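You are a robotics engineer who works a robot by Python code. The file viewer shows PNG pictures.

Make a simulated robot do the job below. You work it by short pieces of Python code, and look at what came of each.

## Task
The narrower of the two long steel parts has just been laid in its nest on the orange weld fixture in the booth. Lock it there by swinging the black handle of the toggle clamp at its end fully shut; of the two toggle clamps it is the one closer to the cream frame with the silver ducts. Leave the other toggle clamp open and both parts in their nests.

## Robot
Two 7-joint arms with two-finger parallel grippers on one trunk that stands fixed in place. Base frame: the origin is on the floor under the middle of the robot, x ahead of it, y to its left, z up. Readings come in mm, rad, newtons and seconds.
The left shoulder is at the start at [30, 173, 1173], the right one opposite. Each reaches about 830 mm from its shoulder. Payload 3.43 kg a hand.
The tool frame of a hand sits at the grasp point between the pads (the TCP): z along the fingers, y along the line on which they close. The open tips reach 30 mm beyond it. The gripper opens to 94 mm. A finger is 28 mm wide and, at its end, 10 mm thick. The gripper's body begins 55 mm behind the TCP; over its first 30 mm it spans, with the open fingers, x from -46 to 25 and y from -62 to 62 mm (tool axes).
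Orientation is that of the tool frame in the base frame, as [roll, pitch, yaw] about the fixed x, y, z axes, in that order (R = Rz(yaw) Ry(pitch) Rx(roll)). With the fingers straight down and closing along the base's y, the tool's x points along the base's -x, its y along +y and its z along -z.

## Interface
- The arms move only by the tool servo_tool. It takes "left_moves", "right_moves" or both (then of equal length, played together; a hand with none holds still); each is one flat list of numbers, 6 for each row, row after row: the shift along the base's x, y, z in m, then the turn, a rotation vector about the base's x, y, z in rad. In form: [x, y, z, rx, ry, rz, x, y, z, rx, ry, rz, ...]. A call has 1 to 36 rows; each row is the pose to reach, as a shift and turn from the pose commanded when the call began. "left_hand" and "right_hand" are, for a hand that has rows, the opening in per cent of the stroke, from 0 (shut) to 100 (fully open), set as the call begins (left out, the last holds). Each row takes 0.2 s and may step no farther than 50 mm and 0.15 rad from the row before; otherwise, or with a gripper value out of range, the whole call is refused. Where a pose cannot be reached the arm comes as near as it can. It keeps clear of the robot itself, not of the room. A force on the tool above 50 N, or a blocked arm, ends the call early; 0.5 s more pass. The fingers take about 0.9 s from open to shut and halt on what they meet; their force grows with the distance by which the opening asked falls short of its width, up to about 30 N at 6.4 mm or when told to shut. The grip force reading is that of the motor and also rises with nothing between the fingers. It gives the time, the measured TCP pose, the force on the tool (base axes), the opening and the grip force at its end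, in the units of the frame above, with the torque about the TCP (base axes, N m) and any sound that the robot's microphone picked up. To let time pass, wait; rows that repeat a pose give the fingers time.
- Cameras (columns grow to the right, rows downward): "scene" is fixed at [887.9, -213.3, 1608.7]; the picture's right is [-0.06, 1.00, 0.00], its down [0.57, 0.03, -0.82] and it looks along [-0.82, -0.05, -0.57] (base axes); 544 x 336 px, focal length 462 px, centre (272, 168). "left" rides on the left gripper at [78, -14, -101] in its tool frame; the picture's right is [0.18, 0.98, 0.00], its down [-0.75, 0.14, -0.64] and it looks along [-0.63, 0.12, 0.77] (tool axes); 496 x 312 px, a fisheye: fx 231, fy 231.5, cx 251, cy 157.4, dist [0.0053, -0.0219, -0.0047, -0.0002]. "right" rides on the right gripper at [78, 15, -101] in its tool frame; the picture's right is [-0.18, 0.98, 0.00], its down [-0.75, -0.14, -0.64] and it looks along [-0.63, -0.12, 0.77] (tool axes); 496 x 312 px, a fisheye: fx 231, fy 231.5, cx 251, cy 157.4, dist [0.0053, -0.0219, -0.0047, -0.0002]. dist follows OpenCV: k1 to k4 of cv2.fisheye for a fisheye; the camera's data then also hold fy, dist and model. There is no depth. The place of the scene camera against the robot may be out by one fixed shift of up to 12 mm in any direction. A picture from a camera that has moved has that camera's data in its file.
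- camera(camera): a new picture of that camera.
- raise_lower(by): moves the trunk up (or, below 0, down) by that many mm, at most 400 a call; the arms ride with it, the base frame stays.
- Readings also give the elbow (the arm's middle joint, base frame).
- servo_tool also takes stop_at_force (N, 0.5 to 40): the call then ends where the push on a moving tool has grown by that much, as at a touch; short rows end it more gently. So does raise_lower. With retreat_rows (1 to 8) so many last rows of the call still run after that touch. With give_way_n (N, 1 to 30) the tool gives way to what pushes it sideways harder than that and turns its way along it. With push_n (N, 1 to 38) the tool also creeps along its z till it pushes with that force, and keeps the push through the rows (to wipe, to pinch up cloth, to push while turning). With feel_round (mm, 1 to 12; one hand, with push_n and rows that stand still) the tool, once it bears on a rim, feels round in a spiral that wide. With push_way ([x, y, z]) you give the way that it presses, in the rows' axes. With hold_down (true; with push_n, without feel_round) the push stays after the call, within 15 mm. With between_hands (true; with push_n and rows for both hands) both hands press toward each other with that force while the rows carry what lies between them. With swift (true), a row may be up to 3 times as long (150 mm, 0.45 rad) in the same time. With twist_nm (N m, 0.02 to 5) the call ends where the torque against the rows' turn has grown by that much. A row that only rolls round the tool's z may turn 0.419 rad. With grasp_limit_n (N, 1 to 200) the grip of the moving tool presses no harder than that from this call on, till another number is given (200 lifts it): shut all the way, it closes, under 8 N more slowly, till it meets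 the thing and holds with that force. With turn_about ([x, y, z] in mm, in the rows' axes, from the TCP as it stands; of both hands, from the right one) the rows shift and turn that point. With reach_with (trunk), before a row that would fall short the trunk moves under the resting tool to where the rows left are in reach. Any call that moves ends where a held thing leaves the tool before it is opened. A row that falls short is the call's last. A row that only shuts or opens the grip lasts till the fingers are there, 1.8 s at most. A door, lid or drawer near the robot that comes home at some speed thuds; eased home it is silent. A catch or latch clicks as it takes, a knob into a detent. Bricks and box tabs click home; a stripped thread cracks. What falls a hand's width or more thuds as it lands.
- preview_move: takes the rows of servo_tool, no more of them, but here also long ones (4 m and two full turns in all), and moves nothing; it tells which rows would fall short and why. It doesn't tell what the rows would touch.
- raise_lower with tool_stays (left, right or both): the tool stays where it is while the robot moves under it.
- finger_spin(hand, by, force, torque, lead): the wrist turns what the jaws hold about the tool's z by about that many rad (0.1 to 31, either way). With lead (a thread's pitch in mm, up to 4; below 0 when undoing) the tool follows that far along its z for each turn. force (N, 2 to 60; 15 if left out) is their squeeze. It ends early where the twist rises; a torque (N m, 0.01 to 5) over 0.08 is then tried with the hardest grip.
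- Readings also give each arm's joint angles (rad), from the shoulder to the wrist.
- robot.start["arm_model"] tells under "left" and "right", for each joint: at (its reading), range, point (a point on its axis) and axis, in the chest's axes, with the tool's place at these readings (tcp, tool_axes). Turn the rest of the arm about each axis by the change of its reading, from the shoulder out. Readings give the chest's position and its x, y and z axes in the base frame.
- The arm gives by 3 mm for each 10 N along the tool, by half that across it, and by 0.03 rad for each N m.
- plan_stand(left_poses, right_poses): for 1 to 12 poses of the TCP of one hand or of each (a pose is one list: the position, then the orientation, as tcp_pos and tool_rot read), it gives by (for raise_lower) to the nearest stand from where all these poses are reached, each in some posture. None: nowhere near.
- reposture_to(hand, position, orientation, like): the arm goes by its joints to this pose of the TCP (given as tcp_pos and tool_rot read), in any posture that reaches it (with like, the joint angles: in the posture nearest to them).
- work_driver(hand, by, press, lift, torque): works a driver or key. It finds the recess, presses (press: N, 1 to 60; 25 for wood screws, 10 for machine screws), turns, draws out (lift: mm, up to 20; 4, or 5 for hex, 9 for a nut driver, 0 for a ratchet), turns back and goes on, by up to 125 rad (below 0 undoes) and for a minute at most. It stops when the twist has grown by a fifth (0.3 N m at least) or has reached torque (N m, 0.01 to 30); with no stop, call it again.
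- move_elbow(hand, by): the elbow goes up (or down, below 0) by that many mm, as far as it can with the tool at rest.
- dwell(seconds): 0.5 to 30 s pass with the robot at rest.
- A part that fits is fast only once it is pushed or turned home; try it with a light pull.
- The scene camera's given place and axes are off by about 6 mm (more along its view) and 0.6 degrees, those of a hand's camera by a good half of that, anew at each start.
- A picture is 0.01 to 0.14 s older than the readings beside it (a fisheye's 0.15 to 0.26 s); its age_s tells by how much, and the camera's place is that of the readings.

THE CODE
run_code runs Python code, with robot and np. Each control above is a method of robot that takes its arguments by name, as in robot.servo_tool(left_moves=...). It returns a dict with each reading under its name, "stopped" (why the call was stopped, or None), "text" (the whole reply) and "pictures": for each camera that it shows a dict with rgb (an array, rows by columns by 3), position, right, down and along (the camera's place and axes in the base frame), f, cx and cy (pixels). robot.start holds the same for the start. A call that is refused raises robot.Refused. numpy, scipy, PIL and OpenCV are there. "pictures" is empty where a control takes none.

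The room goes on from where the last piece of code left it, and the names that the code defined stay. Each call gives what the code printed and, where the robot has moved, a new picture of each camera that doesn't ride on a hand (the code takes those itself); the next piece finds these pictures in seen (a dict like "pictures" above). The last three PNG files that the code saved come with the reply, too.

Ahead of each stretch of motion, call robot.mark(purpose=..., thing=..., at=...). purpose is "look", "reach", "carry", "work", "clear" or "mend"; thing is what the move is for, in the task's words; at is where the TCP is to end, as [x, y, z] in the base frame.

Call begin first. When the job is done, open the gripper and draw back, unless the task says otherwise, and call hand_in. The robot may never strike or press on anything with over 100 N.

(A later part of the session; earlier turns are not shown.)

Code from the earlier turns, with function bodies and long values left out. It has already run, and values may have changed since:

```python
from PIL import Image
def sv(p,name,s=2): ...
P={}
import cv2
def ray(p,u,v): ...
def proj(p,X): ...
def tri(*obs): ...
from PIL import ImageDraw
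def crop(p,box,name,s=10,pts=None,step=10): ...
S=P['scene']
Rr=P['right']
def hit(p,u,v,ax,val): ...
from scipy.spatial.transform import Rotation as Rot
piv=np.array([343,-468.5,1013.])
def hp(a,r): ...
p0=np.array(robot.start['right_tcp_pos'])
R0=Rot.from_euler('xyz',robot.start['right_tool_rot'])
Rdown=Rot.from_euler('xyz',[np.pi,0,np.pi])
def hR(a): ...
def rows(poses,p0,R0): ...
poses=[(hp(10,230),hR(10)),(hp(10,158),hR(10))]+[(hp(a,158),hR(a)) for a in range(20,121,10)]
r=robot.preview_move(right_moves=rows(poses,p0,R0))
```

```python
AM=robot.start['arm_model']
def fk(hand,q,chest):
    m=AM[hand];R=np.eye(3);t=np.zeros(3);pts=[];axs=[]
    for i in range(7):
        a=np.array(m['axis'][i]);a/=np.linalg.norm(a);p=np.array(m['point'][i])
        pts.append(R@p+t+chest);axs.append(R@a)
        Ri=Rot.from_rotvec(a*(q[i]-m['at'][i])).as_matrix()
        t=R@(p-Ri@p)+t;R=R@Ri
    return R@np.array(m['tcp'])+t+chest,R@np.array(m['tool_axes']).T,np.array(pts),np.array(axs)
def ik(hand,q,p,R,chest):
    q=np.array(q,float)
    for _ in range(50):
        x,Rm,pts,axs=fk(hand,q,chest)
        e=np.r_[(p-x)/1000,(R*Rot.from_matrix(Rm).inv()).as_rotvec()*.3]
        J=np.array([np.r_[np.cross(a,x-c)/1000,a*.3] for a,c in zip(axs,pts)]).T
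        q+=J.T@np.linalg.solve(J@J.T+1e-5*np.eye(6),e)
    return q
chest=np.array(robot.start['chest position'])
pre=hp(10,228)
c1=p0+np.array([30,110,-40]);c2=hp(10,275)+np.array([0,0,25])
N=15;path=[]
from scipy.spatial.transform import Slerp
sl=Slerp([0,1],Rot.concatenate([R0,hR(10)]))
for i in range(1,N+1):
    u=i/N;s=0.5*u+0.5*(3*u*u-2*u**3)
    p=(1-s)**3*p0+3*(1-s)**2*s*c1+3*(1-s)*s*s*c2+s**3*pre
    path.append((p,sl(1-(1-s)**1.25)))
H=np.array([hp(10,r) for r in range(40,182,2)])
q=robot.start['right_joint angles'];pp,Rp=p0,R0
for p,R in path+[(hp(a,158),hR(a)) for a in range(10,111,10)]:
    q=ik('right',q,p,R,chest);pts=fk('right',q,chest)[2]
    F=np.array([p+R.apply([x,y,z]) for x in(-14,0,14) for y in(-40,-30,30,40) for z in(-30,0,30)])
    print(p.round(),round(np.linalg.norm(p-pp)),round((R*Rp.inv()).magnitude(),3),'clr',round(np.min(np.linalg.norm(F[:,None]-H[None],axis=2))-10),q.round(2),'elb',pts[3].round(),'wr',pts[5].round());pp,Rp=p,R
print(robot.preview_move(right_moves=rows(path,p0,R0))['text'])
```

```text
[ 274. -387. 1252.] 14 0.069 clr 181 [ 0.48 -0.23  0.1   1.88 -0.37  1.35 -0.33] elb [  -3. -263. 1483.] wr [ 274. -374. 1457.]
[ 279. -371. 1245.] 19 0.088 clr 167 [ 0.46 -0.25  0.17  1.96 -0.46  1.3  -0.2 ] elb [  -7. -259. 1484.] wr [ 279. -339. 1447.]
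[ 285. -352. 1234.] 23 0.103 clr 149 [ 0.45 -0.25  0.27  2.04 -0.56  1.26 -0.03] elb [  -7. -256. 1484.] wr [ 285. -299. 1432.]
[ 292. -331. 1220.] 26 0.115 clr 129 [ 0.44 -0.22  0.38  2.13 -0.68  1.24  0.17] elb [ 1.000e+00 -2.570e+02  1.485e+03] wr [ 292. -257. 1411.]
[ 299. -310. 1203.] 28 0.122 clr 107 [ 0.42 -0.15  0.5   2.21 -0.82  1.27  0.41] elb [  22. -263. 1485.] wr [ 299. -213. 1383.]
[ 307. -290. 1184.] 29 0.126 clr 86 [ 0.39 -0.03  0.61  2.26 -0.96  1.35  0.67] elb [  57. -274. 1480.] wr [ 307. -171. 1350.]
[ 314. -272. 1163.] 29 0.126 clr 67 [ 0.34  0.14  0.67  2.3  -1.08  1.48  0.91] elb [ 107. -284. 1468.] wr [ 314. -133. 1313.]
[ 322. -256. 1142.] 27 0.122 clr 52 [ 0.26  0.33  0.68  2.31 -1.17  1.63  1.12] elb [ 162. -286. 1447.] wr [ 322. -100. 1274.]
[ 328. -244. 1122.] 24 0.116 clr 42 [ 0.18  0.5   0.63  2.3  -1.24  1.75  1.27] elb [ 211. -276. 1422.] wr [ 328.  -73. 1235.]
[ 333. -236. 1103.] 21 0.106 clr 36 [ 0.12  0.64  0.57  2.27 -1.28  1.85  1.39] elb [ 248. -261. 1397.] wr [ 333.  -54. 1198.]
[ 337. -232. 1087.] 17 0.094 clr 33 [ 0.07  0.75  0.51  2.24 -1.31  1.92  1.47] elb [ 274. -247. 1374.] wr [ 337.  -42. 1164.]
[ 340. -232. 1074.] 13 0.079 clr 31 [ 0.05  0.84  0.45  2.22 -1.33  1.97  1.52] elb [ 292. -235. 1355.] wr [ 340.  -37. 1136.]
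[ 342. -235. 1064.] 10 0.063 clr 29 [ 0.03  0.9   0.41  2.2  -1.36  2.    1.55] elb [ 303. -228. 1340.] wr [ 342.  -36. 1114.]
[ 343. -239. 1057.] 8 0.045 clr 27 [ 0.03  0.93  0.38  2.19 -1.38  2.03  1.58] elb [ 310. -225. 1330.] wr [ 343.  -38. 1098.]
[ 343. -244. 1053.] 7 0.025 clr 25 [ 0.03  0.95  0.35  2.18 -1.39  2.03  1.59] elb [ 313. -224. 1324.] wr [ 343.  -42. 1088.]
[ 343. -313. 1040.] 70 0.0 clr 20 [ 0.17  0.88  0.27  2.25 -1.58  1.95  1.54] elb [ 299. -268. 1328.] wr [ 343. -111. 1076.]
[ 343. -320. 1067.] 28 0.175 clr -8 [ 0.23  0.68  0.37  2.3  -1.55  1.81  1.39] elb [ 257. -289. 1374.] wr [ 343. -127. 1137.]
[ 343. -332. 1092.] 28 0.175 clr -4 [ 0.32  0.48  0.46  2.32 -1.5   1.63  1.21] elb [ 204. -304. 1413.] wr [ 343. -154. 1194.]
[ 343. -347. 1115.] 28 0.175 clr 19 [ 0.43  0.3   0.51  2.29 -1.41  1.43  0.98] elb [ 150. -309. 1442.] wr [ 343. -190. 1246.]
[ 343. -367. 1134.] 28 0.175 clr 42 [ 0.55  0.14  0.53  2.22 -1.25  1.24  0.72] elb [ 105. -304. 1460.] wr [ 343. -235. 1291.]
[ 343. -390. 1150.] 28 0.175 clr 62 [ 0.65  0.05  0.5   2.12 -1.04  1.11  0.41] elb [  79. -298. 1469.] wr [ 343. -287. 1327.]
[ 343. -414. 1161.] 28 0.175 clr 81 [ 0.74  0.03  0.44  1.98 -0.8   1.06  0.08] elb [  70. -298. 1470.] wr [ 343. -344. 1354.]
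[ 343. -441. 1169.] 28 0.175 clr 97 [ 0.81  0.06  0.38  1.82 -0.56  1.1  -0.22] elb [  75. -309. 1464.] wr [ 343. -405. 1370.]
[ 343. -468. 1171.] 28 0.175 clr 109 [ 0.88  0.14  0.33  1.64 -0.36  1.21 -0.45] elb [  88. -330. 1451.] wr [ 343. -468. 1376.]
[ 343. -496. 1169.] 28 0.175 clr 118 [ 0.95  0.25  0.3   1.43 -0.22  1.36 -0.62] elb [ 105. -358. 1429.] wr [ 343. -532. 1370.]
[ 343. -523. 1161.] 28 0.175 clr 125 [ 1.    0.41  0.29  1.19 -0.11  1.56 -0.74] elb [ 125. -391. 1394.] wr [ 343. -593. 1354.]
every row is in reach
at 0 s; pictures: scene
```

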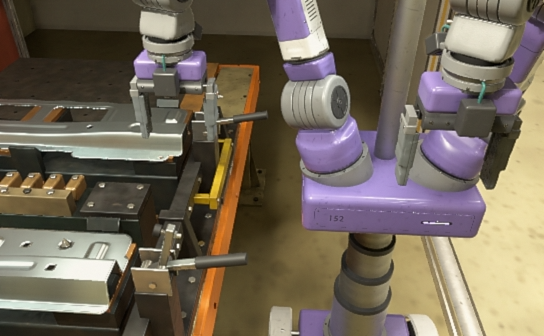

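```python
Rlean=Rot.from_rotvec([0,-np.radians(12),0])*Rdown
print(Rlean.apply([0,0,1]))
def hR(a): return Rot.from_rotvec([np.radians(a-90),0,0])*Rlean
grasp=hp(10,160)
pre=grasp-hR(10).apply([0,0,68])
c1=p0+np.array([25,110,-40]);c2=grasp-hR(10).apply([0,0,112])+np.array([0,0,25])
sl=Slerp([0,1],Rot.concatenate([R0,hR(10)]));path=[]
for i in range(1,N+1):
    u=i/N;s=0.5*u+0.5*(3*u*u-2*u**3)
    p=(1-s)**3*p0+3*(1-s)**2*s*c1+3*(1-s)*s*s*c2+s**3*pre
    path.append((p,sl(1-(1-s)**1.25)))
q=robot.start['right_joint angles'];pp,Rp=p0,R0;cl=[]
for p,R in path:
    q=ik('right',q,p,R,chest);pts=fk('right',q,chest)[2]
    F=np.array([p+R.apply([x,y,z]) for x in(-14,0,14) for y in(-38,-26,26,38) for z in(-30,0,30)])
    cl.append(np.min(np.linalg.norm(F[:,None]-H[None],axis=2))-10)
    print(p.round(),round(cl[-1]),q.round(2),'wr',pts[5].round())
t=robot.preview_move(right_moves=rows(path,p0,R0))['text'];print(t)
if min(cl)>15 and 'every row is in reach' in t and Rlean.apply([0,0,1])[0]>0:
    robot.mark(purpose='reach',thing='black handle of the toggle clamp',at=[float(x) for x in grasp])
    r=robot.servo_tool(right_moves=rows(path,p0,R0),right_hand=55)
    print(r['text']); cp,cR=path[-1]
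    R1=robot.camera(camera='right')['pictures']['right'];sv(R1,'a.png',3)
    S1=robot.camera(camera='scene')['pictures']['scene'];crop(S1,(110,190,360,336),'b.png',6,pts=[r['right_tcp_pos'],hp(10,180),piv])
```

```text
[ 2.07911691e-01  1.22464680e-16 -9.78147601e-01]
[ 274. -388. 1252.] 182 [ 0.48 -0.24  0.09  1.88 -0.37  1.34 -0.34] wr [ 272. -374. 1457.]
[ 277. -371. 1245.] 168 [ 0.46 -0.27  0.16  1.97 -0.45  1.28 -0.22] wr [ 273. -340. 1447.]
[ 282. -352. 1234.] 151 [ 0.45 -0.28  0.26  2.07 -0.55  1.22 -0.07] wr [ 275. -300. 1432.]
[ 287. -332. 1220.] 131 [ 0.45 -0.27  0.37  2.17 -0.67  1.18  0.11] wr [ 276. -258. 1410.]
[ 292. -311. 1203.] 110 [ 0.44 -0.23  0.49  2.27 -0.82  1.17  0.34] wr [ 277. -215. 1383.]
[ 298. -292. 1183.] 89 [ 0.44 -0.13  0.63  2.35 -0.97  1.22  0.61] wr [ 279. -174. 1350.]
[ 303. -274. 1163.] 70 [ 0.41  0.03  0.74  2.41 -1.12  1.35  0.88] wr [ 280. -136. 1313.]
[ 308. -259. 1142.] 54 [ 0.34  0.24  0.78  2.45 -1.24  1.53  1.13] wr [ 281. -104. 1273.]
[ 313. -247. 1121.] 43 [ 0.25  0.44  0.74  2.46 -1.33  1.7   1.31] wr [ 282.  -79. 1234.]
[ 317. -239. 1103.] 37 [ 0.17  0.6   0.67  2.45 -1.38  1.83  1.45] wr [ 283.  -60. 1197.]
[ 321. -235. 1086.] 32 [ 0.12  0.73  0.59  2.43 -1.42  1.92  1.55] wr [ 284.  -49. 1163.]
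[ 324. -235. 1073.] 29 [ 0.08  0.82  0.52  2.41 -1.45  1.98  1.61] wr [ 285.  -43. 1135.]
[ 326. -237. 1064.] 26 [ 0.06  0.89  0.47  2.4  -1.48  2.02  1.66] wr [ 285.  -42. 1112.]
[ 328. -241. 1057.] 24 [ 0.06  0.93  0.42  2.38 -1.51  2.05  1.68] wr [ 286.  -44. 1096.]
[ 329. -245. 1052.] 22 [ 0.06  0.95  0.4   2.38 -1.53  2.06  1.69] wr [ 286.  -48. 1087.]
every row is in reach
clock: 3.5
left_tcp_pos: [427.9, -30.6, 1304.4]
left_tool_rot: [-3.141, -0.001, -3.141]
left_force: [-0.6, 0.7, 0.0]
left_torque: [0.03, 0.0, -0.02]
left_width: 94.1
left_grasp_force: 0.0
left_joint angles: [-0.646, 0.567, 0.019, 1.147, -0.284, 1.646, 0.672]
left_elbow: [190.4, 147.9, 1452.5]
right_tcp_pos: [328.5, -245.0, 1052.8]
right_tool_rot: [-1.74, 0.035, -2.936]
right_force: [-0.4, 0.4, 0.2]
right_torque: [0.01, 0.0, -0.02]
right_width: 51.8
right_grasp_force: 0.1
right_joint angles: [-0.183, 0.897, 0.152, 2.377, -1.466, 1.85, 1.672]
right_elbow: [297.6, -178.3, 1353.7]
right joints allow a turn about the tool's z of: [1.222, -4.538]
trunk travel left (down, up): [-290.0, 120.0]
chest position: [0.4, 0.3, 1173.0]
chest axes: [[1.0, 0.0, 0.0], [0.0, 1.0, 0.0001], [0.0, -0.0001, 1.0]]
at 4 s; pictures: scene, a.png, b.png
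```

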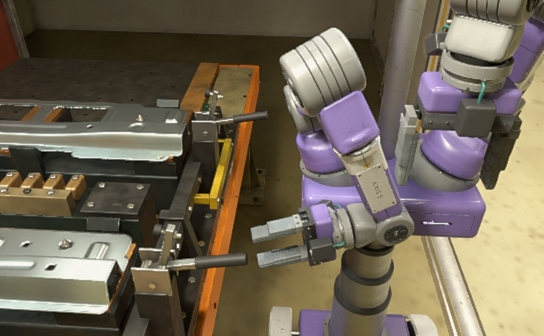

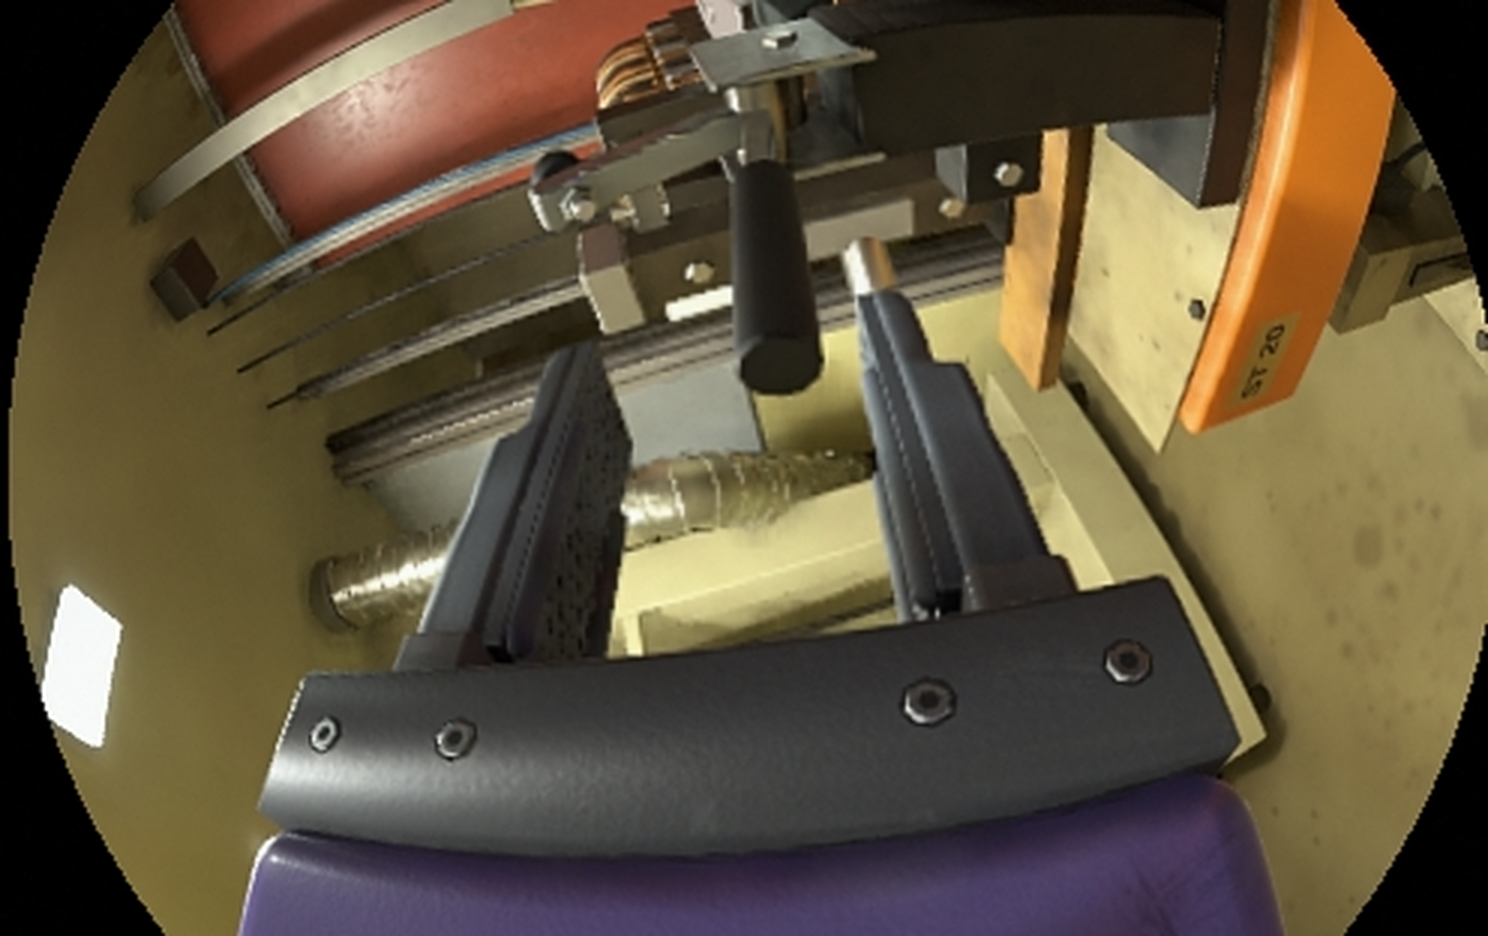

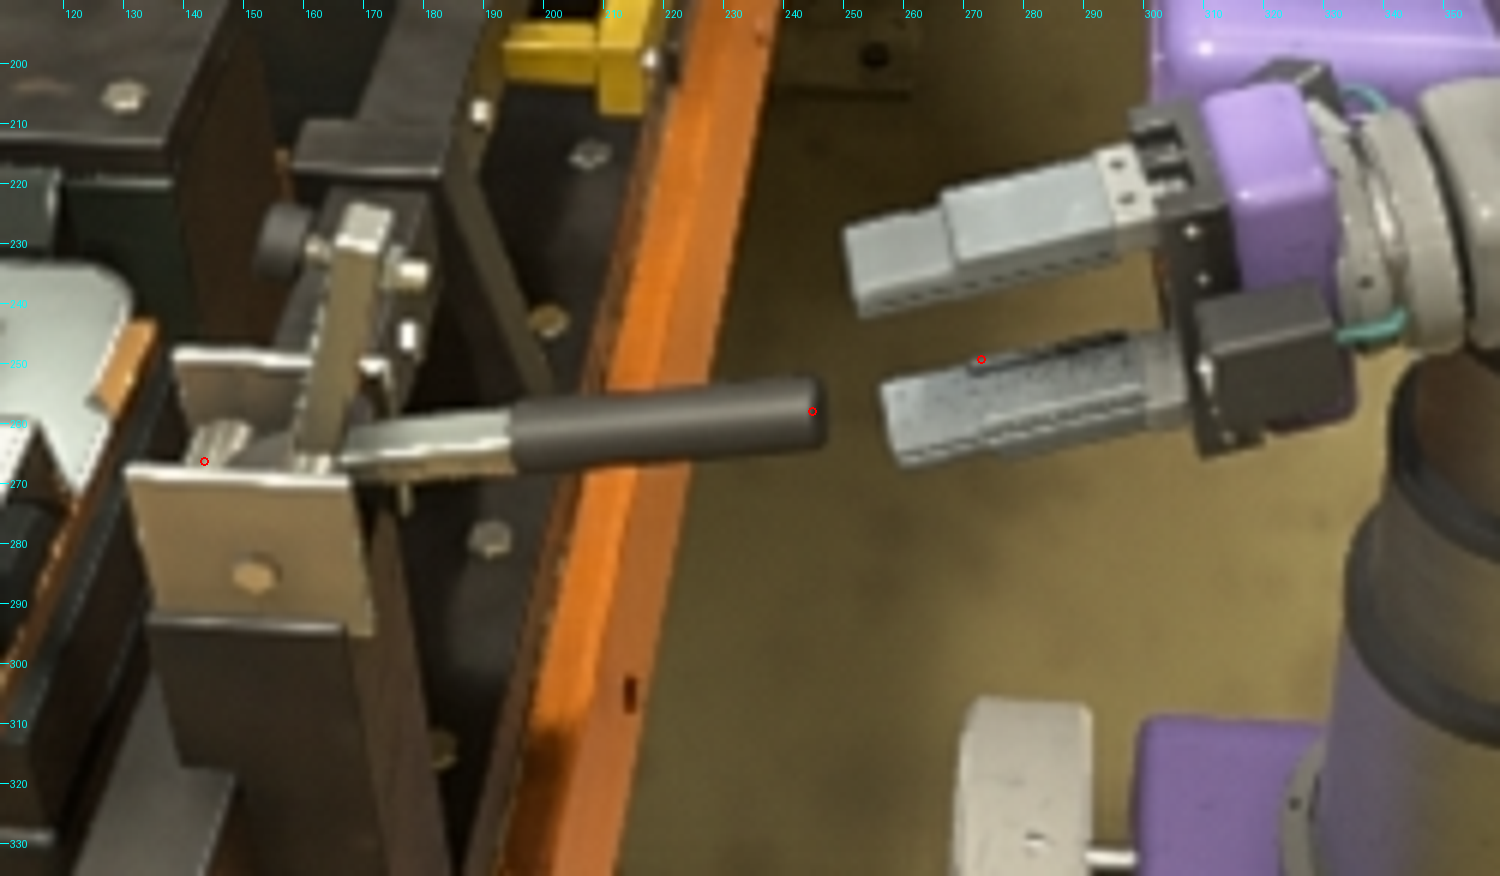

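```python
crop(R1,(165,0,310,140),'a.png',8,pts=[hp(10,180),hp(10,90),piv,[343,-437.6,1016],[343.3,-412.7,1107.9],[321,-421,1033],[320,-484,1033]])
for nm,a,b,c in [('tip',(246.7,258.3),(329,90),(260,121)),('bolt end',(180.5,235),(260.5,116),(193.5,68.5)),('plate -x top +y',(174,250.3),(241,86.8),(236.5,30)),('plate -x top -y',(138.5,248.7),(201.5,94),(229,15))]:
    print(nm,tri((S,*a),(Rr,*b),(R1,*c)),tri((Rr,*b),(R1,*c)),tri((S,*a),(R1,*c)))
print('bolt -x',tri((Rr,225,80),(R1,259.5,12.5)))
print('plate -x bot +y',tri((Rr,241.5,71.5),(R1,291.5,18)))
tp=np.array(r['right_tcp_pos']);tR=Rot.from_euler('xyz',r['right_tool_rot'])
F=[tp+tR.apply([x,y,30]) for x in(-14,14) for y in(-36,-26,26,36)]
crop(S1,(225,205,310,285),'b.png',10,pts=F)
crop(R1,(150,80,330,200),'c.png',6,pts=F)
```

```text
tip (array([ 345.4, -288.7, 1041.8]), [3.3, 3.9, 4.6]) (array([ 348.2, -289.4, 1039.1]), [3.4, 3.4]) (array([ 345.8, -286.3, 1043.1]), [3.3, 3.3])
bolt end (array([ 344.8, -397.3, 1090.4]), [3.0, 3.0, 1.8]) (array([ 346.7, -399.9, 1089.4]), [1.1, 1.1]) (array([ 344.3, -394.6, 1090.1]), [1.4, 1.4])
plate -x top +y (array([ 322.6, -420.7, 1032.3]), [3.2, 3.6, 2.4]) (array([ 324.6, -424. , 1030.6]), [1.6, 1.6]) (array([ 322.7, -417.3, 1032.8]), [1.5, 1.5])
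plate -x top -y (array([ 320.9, -483.8, 1032. ]), [2.7, 2.9, 1.3]) (array([ 322.3, -487.1, 1030.8]), [0.6, 0.6]) (array([ 320.7, -480.9, 1031.9]), [0.7, 0.7])
bolt -x (array([ 319.4, -452.3,  995.3]), [0.0, 0.0])
plate -x bot +y (array([ 323.4, -425.3,  962.5]), [2.5, 2.5])
at 4 s; pictures: a.png, b.png, c.png
```

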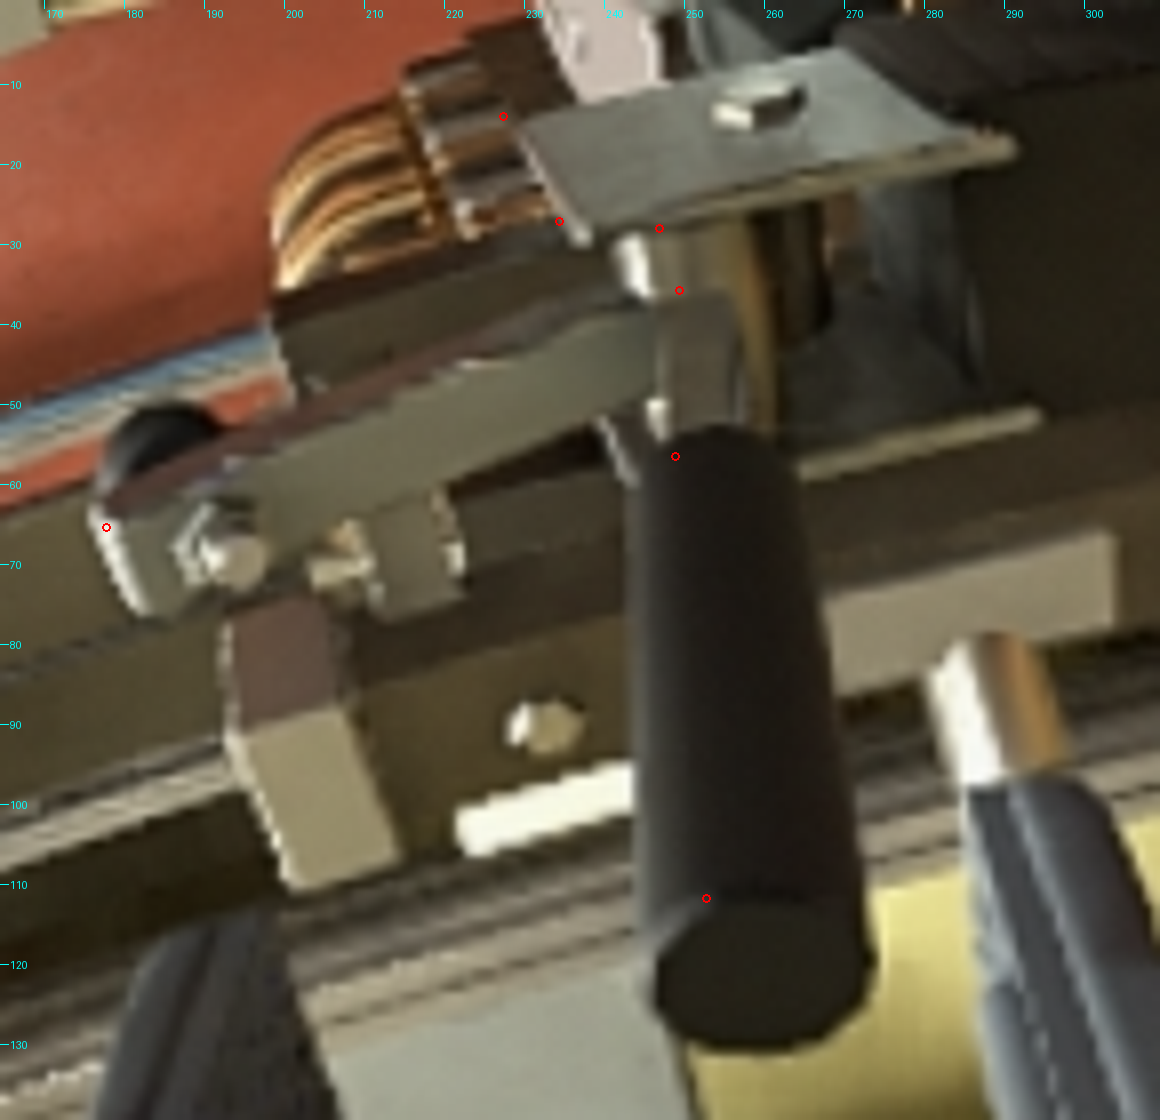

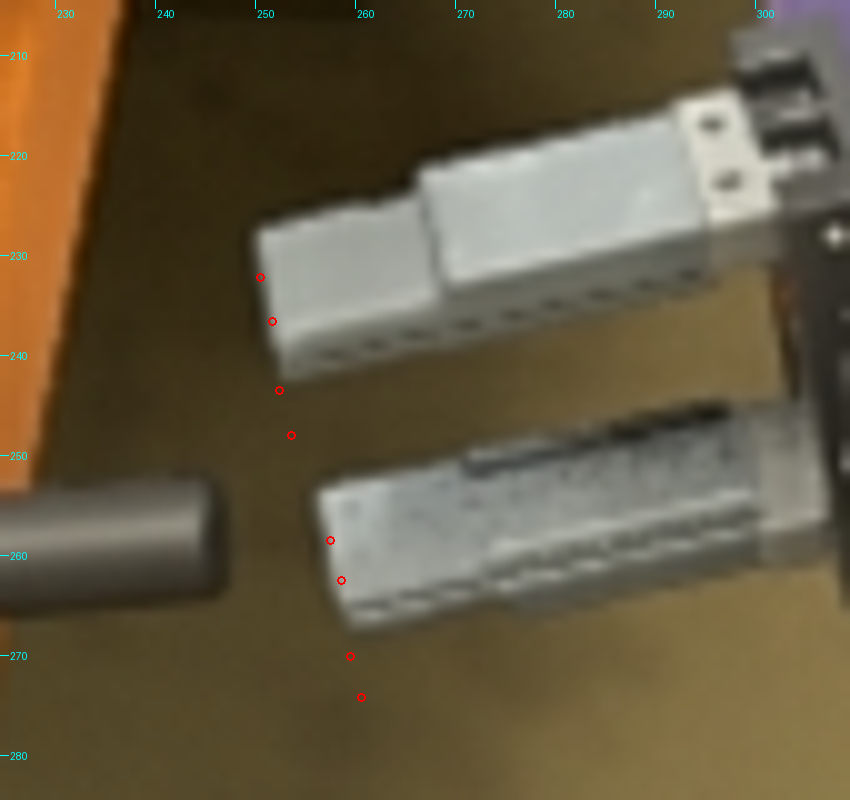

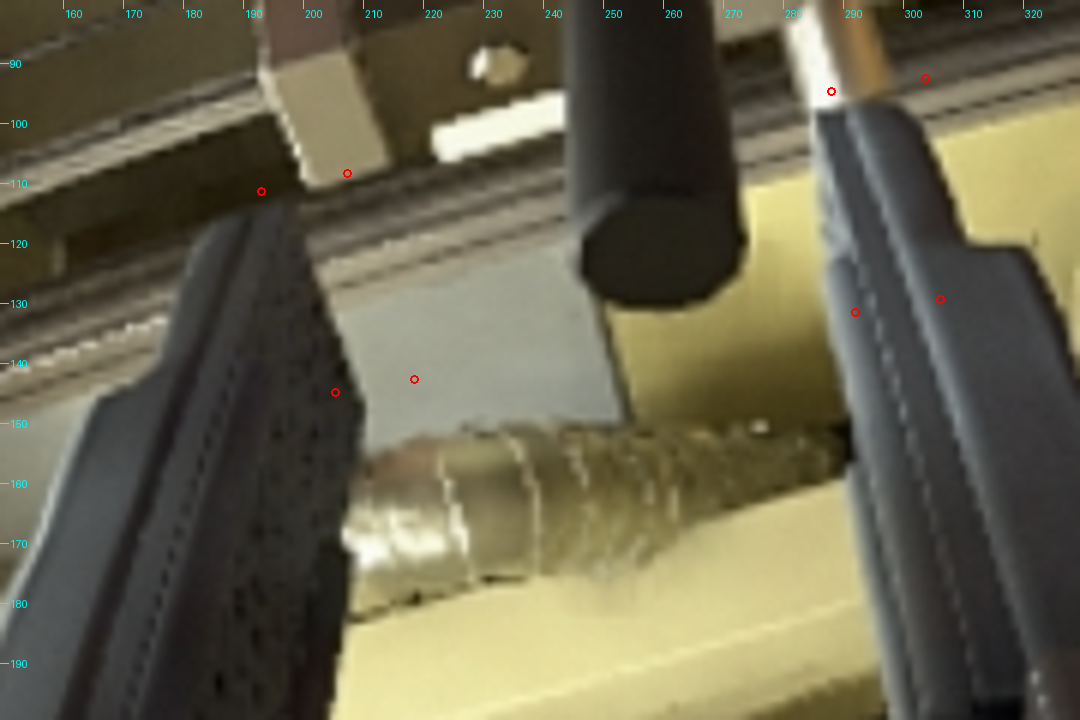

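```python
from scipy.optimize import least_squares
def adj(p,dt,dr,Rt=None):
    q=dict(p)
    if Rt is not None: dt=Rt.apply(dt);dr=Rt.apply(dr)
    D=Rot.from_rotvec(dr);q['position']=p['position']+dt
    for k in('right','down','along'): q[k]=D.apply(p[k])
    return q
LM={'tip':[(0,246.5,258.3),(1,329,90),(2,260,121)],
'gripstart':[(0,194.8,262.5),(1,271.5,93.5),(2,254,59)],
'boltend':[(0,180.5,235),(1,260.5,116),(2,194.5,70)],
'p1':[(0,174,250.3),(1,241,86.8),(2,237.3,29.5)],
'p2':[(0,138.5,248.7),(1,201.5,94),(2,229,15)],
'p3':[(0,130.5,268),(1,209.7,119)],
'p4':[(0,167.5,269.7),(2,245,61)],
'p5':[(0,171.7,295.5),(2,294.5,51)],
'p6':[(1,241.8,71.5),(2,291.5,18)],
'armend':[(0,170,227),(1,249.3,124),(2,179,68)],
'pad':[(0,156.5,229.5),(1,232.5,124)],
}
names=list(LM);X0=np.array([tri(*[([S,Rr,R1][c],u,v) for c,u,v in LM[n]])[0] for n in names])
def cams(z): return [adj(S,z[0:3],z[3:6]),adj(Rr,z[6:9],z[9:12],R0),adj(R1,z[6:9],z[9:12],tR)]
def res(z):
    C=cams(z);e=list(z[0:3]/8)+list(z[3:6]/.008)+list(z[6:9]/2.5)+list(z[9:12]/.005)+[z[12]/1.,z[13]/1.]
    X=z[14:].reshape(-1,3)
    for n,x in zip(names,X):
        for c,u,v in LM[n]: e+=list((proj(C[c],x)-[u,v])/.7)
    def f(x,y,p,R): return p+R.apply([x,y+np.sign(y)*z[12],30+z[13]])
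    for x,y,u,v in[(14,-36,250,227.5),(-14,-36,251.7,238.5),(-14,-26,252.8,242.8),(14,26,256.3,253.3),(-14,26,258.4,264.5)]: e+=list((proj(C[0],f(x,y,tp,tR))-[u,v])/.7)
    for x,y,u,v in[(14,-26,199,112.5),(-14,-26,210.5,147.5),(14,26,285.3,97.5)]: e+=list((proj(C[2],f(x,y,tp,tR))-[u,v])/1.2)
    for x,y,u,v in[(14,47,320,93.5),(-14,47,321,132),(14,-47,168,121),(-14,-47,182,154)]: e+=list((proj(C[1],f(x,y,p0,R0))-[u,v])/1.5)
    return np.array(e)
sol=least_squares(res,np.r_[np.zeros(14),X0.ravel()],x_scale='jac',loss='soft_l1');z=sol.x;C=cams(z)
print(z[:14].round(4),np.abs(sol.fun).max(),np.sqrt(np.mean(sol.fun**2)))
L=dict(zip(names,z[14:].reshape(-1,3)))
for n in names: print(n,L[n].round(1))
d=L['tip']-L['gripstart'];print(np.linalg.norm(d),np.degrees(np.arctan2(d[2],d[1])),d)
xm=(L['p2'][0]+L['p3'][0])/2
print('pin',tri((C[0],145,265),(C[1],214.5,100)),hit(C[0],147.5,262.5,0,xm-19),hit(C[1],217,106,0,xm+19))
pv=L['tip']-180*d/np.linalg.norm(d);print(pv)
pts=[pv+[k,0,0] for k in(-19,0,19)]
crop(C[0],(125,215,200,300),'a.png',12,pts=pts);crop(C[1],(195,65,280,140),'b.png',12,pts=pts);crop(C[2],(215,0,300,70),'c.png',12,pts=pts)
```

```text
[ 1.05876e+01  6.48700e-01  2.48740e+00  2.30000e-03 -3.10000e-03
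 -1.50000e-03 -8.04600e-01  1.60910e+00  5.92500e+00 -1.16000e-02
 -6.30000e-03 -2.00000e-04  8.65600e-01 -2.82900e-01] 2.3700035193401963 0.6598431773410142
tip [ 348.1 -286.6 1037.1]
gripstart [ 347.1 -376.4 1020. ]
boltend [ 348.6 -395.2 1083.1]
p1 [ 325.8 -418.4 1025.5]
p2 [ 324.5 -481.7 1025.2]
p3 [ 371.  -481.5 1025.4]
p4 [ 369.3 -419.1 1024.6]
p5 [ 371.6 -419.2  960.8]
p6 [ 325.2 -418.7  960.9]
armend [ 347.5 -410.6 1100.8]
pad [ 347.4 -433.4 1094. ]
91.43280308784446 10.782210073594358 [ 1.01331875 89.81307588 17.10386115]
pin (array([ 346.5, -467.6, 1007.9]), [1.0, 1.0]) [ 328.7 -469.1  995. ] [ 366.7 -471.7  990.7]
[ 346.09382817 -463.3735005  1003.46934623]
at 4 s; pictures: a.png, b.png, c.png
```

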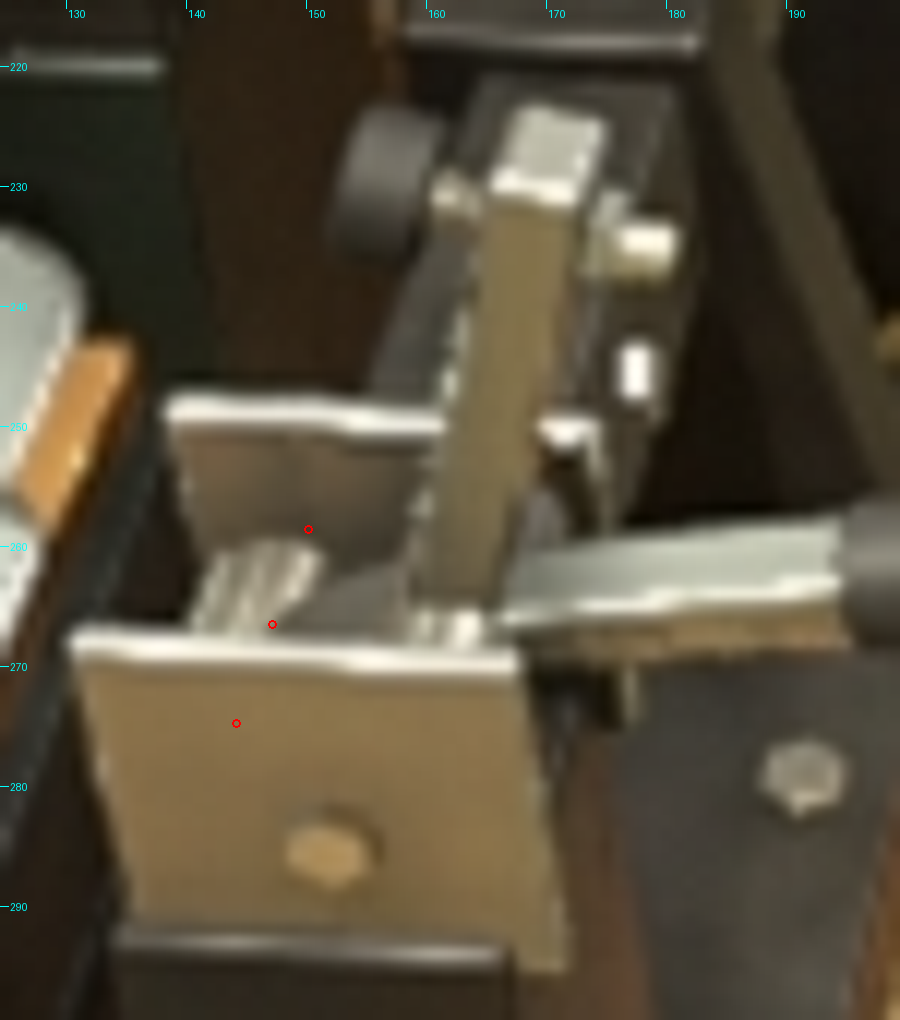

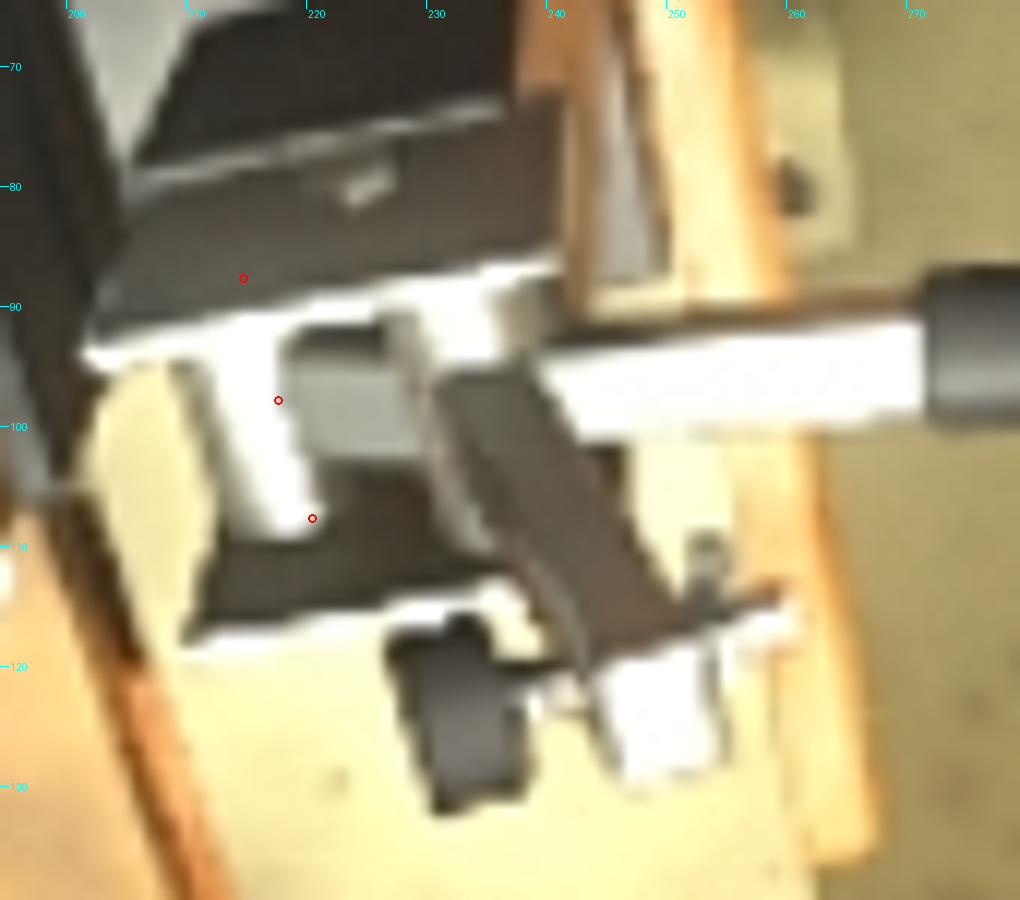

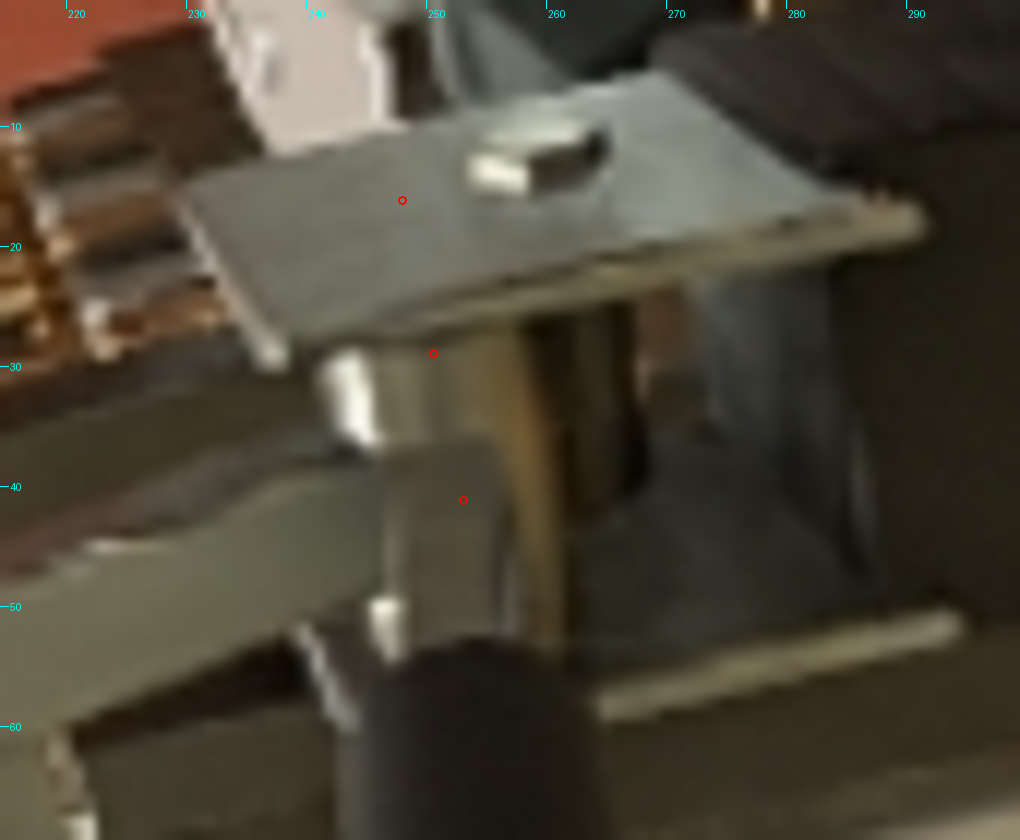

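```python
piv=np.array([347.,-469,1003.]);A0=10.7;RG=163
grasp=hp(A0,RG)
def show(r): 
    print('\n'.join(l for l in r['text'].split('\n') if not l.startswith(('left','chest','trunk'))))
path=[]
sl=Slerp([0,1],Rot.concatenate([cR,hR(A0)]))
mid=grasp-hR(A0).apply([0,0,40])
for s in [.12,.35,.62,.84,.96,1]:
    path.append(((1-s)**2*cp+2*s*(1-s)*mid+s*s*grasp,sl(s)))
robot.mark(purpose='reach',thing='black handle of the toggle clamp',at=[float(x) for x in grasp])
r=robot.servo_tool(right_moves=rows(path,cp,cR));show(r);cp,cR=path[-1]
if not r['stopped'] and np.linalg.norm(r['right_force'])<5:
    r=robot.servo_tool(right_moves=[0]*6,right_hand=0);show(r)
def look(box=(90,130,320,336),s=5):
    global Rk,Sk
    Rk=robot.camera(camera='right')['pictures']['right'];sv(Rk,'a.png',3)
    Sk=robot.camera(camera='scene')['pictures']['scene'];crop(Sk,box,'b.png',s)
look()
```

```text
clock: 5.0
right_tcp_pos: [346.6, -307.7, 1033.6]
right_tool_rot: [-1.749, 0.036, -2.936]
right_force: [-0.4, 0.4, 0.8]
right_torque: [-0.01, 0.02, -0.01]
right_width: 51.8
right_grasp_force: 0.0
right_joint angles: [-0.176, 0.871, -0.093, 2.372, -1.655, 1.674, 1.639]
right_elbow: [296.9, -192.9, 1356.1]
right joints allow a turn about the tool's z of: [1.396, -4.538]
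clock: 5.9
right_tcp_pos: [346.3, -307.8, 1033.6]
right_tool_rot: [-1.749, 0.036, -2.936]
right_force: [-0.1, 0.8, 0.5]
right_mean force: [0.09, 0.47, -0.33]
right_torque: [-0.02, 0.0, 0.02]
right_width: 25.0
right_grasp_force: 30.0
right_joint angles: [-0.176, 0.869, -0.094, 2.374, -1.656, 1.672, 1.639]
right_elbow: [296.9, -192.9, 1356.1]
right joints allow a turn about the tool's z of: [1.396, -4.538]
at 6 s; pictures: scene, a.png, b.png
```

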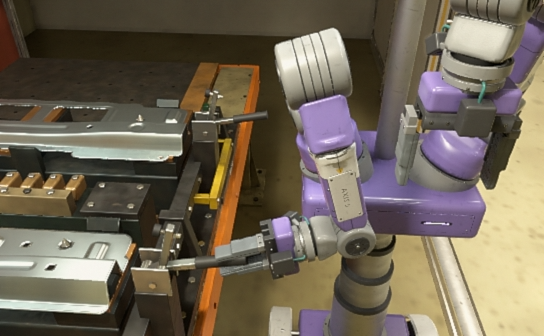

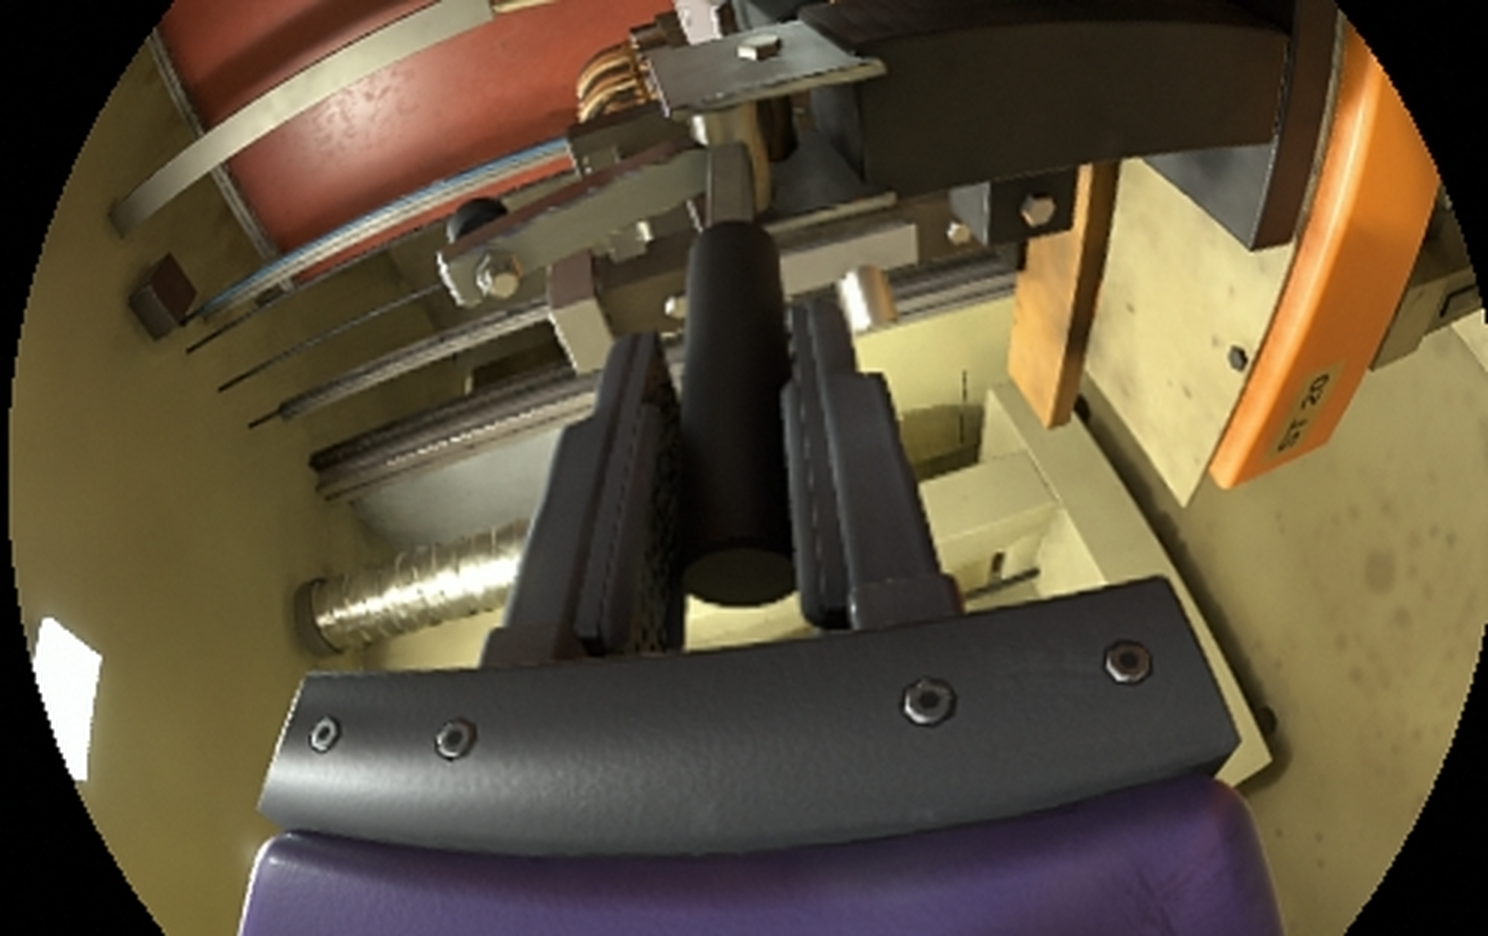

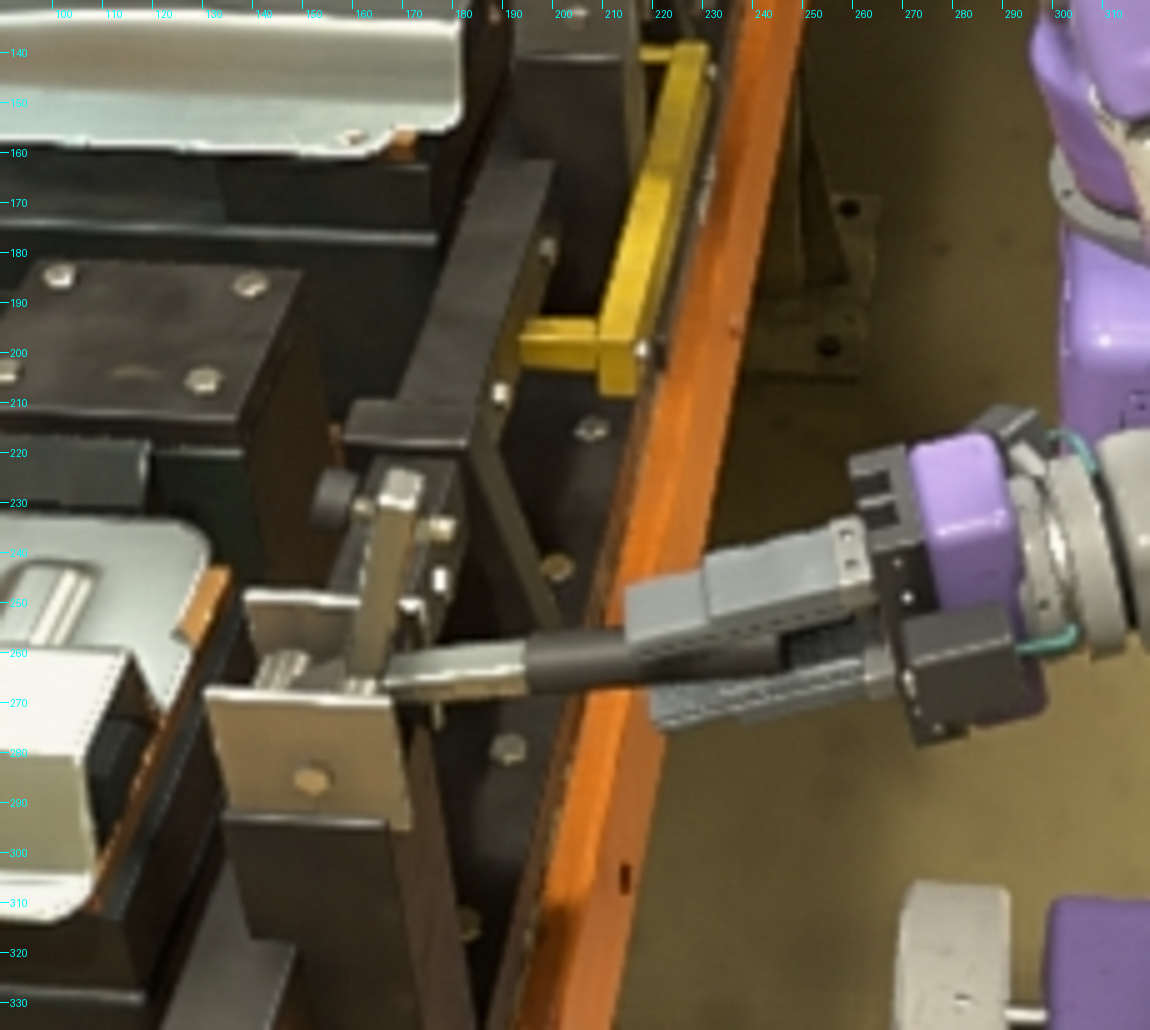

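```python
robot.mark(purpose='work',thing='black handle of the toggle clamp',at=[float(x) for x in hp(90,RG)])
def rep(r):
    p=np.array(r['right_tcp_pos'])-piv;a=np.arctan2(p[2],p[1]);F=np.array(r['right_force'])
    print('angle',np.degrees(a).round(1),'r',np.hypot(p[1],p[2]).round(1),'Frad',(F@[0,np.cos(a),np.sin(a)]).round(1),'Ftan',(F@[0,-np.sin(a),np.cos(a)]).round(1),'stopped',r['stopped'])
path=[(hp(a,RG),hR(a)) for a in np.linspace(A0,60,18)[1:]]
r=robot.servo_tool(right_moves=rows(path,cp,cR),stop_at_force=22);show(r);rep(r)
if not r['stopped']: cp,cR=path[-1]
look((60,100,290,336))
```

```text
clock: 9.4
right_tcp_pos: [347.0, -335.5, 1092.2]
right_tool_rot: [-2.215, 0.131, -2.984]
right_force: [1.3, -4.6, -12.1]
right_torque: [0.89, -0.09, -0.12]
right_width: 24.7
right_grasp_force: 30.6
right_joint angles: [-0.063, 0.284, -0.019, 2.452, -1.604, 1.225, 1.22]
right_elbow: [149.9, -266.7, 1455.9]
right joints allow a turn about the tool's z of: [1.745, -4.189]
stopped in row 9 (right hand): the force on the tool changed by as much as was asked; the commanded pose now lies on the row's line, as far along as the tool got
angle 33.7 r 160.6 Frad -10.5 Ftan -7.5 stopped stopped in row 9 (right hand): the force on the tool changed by as much as was asked; the commanded pose now lies on the row's line, as far along as the tool got
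at 9 s; pictures: scene, a.png, b.png
```

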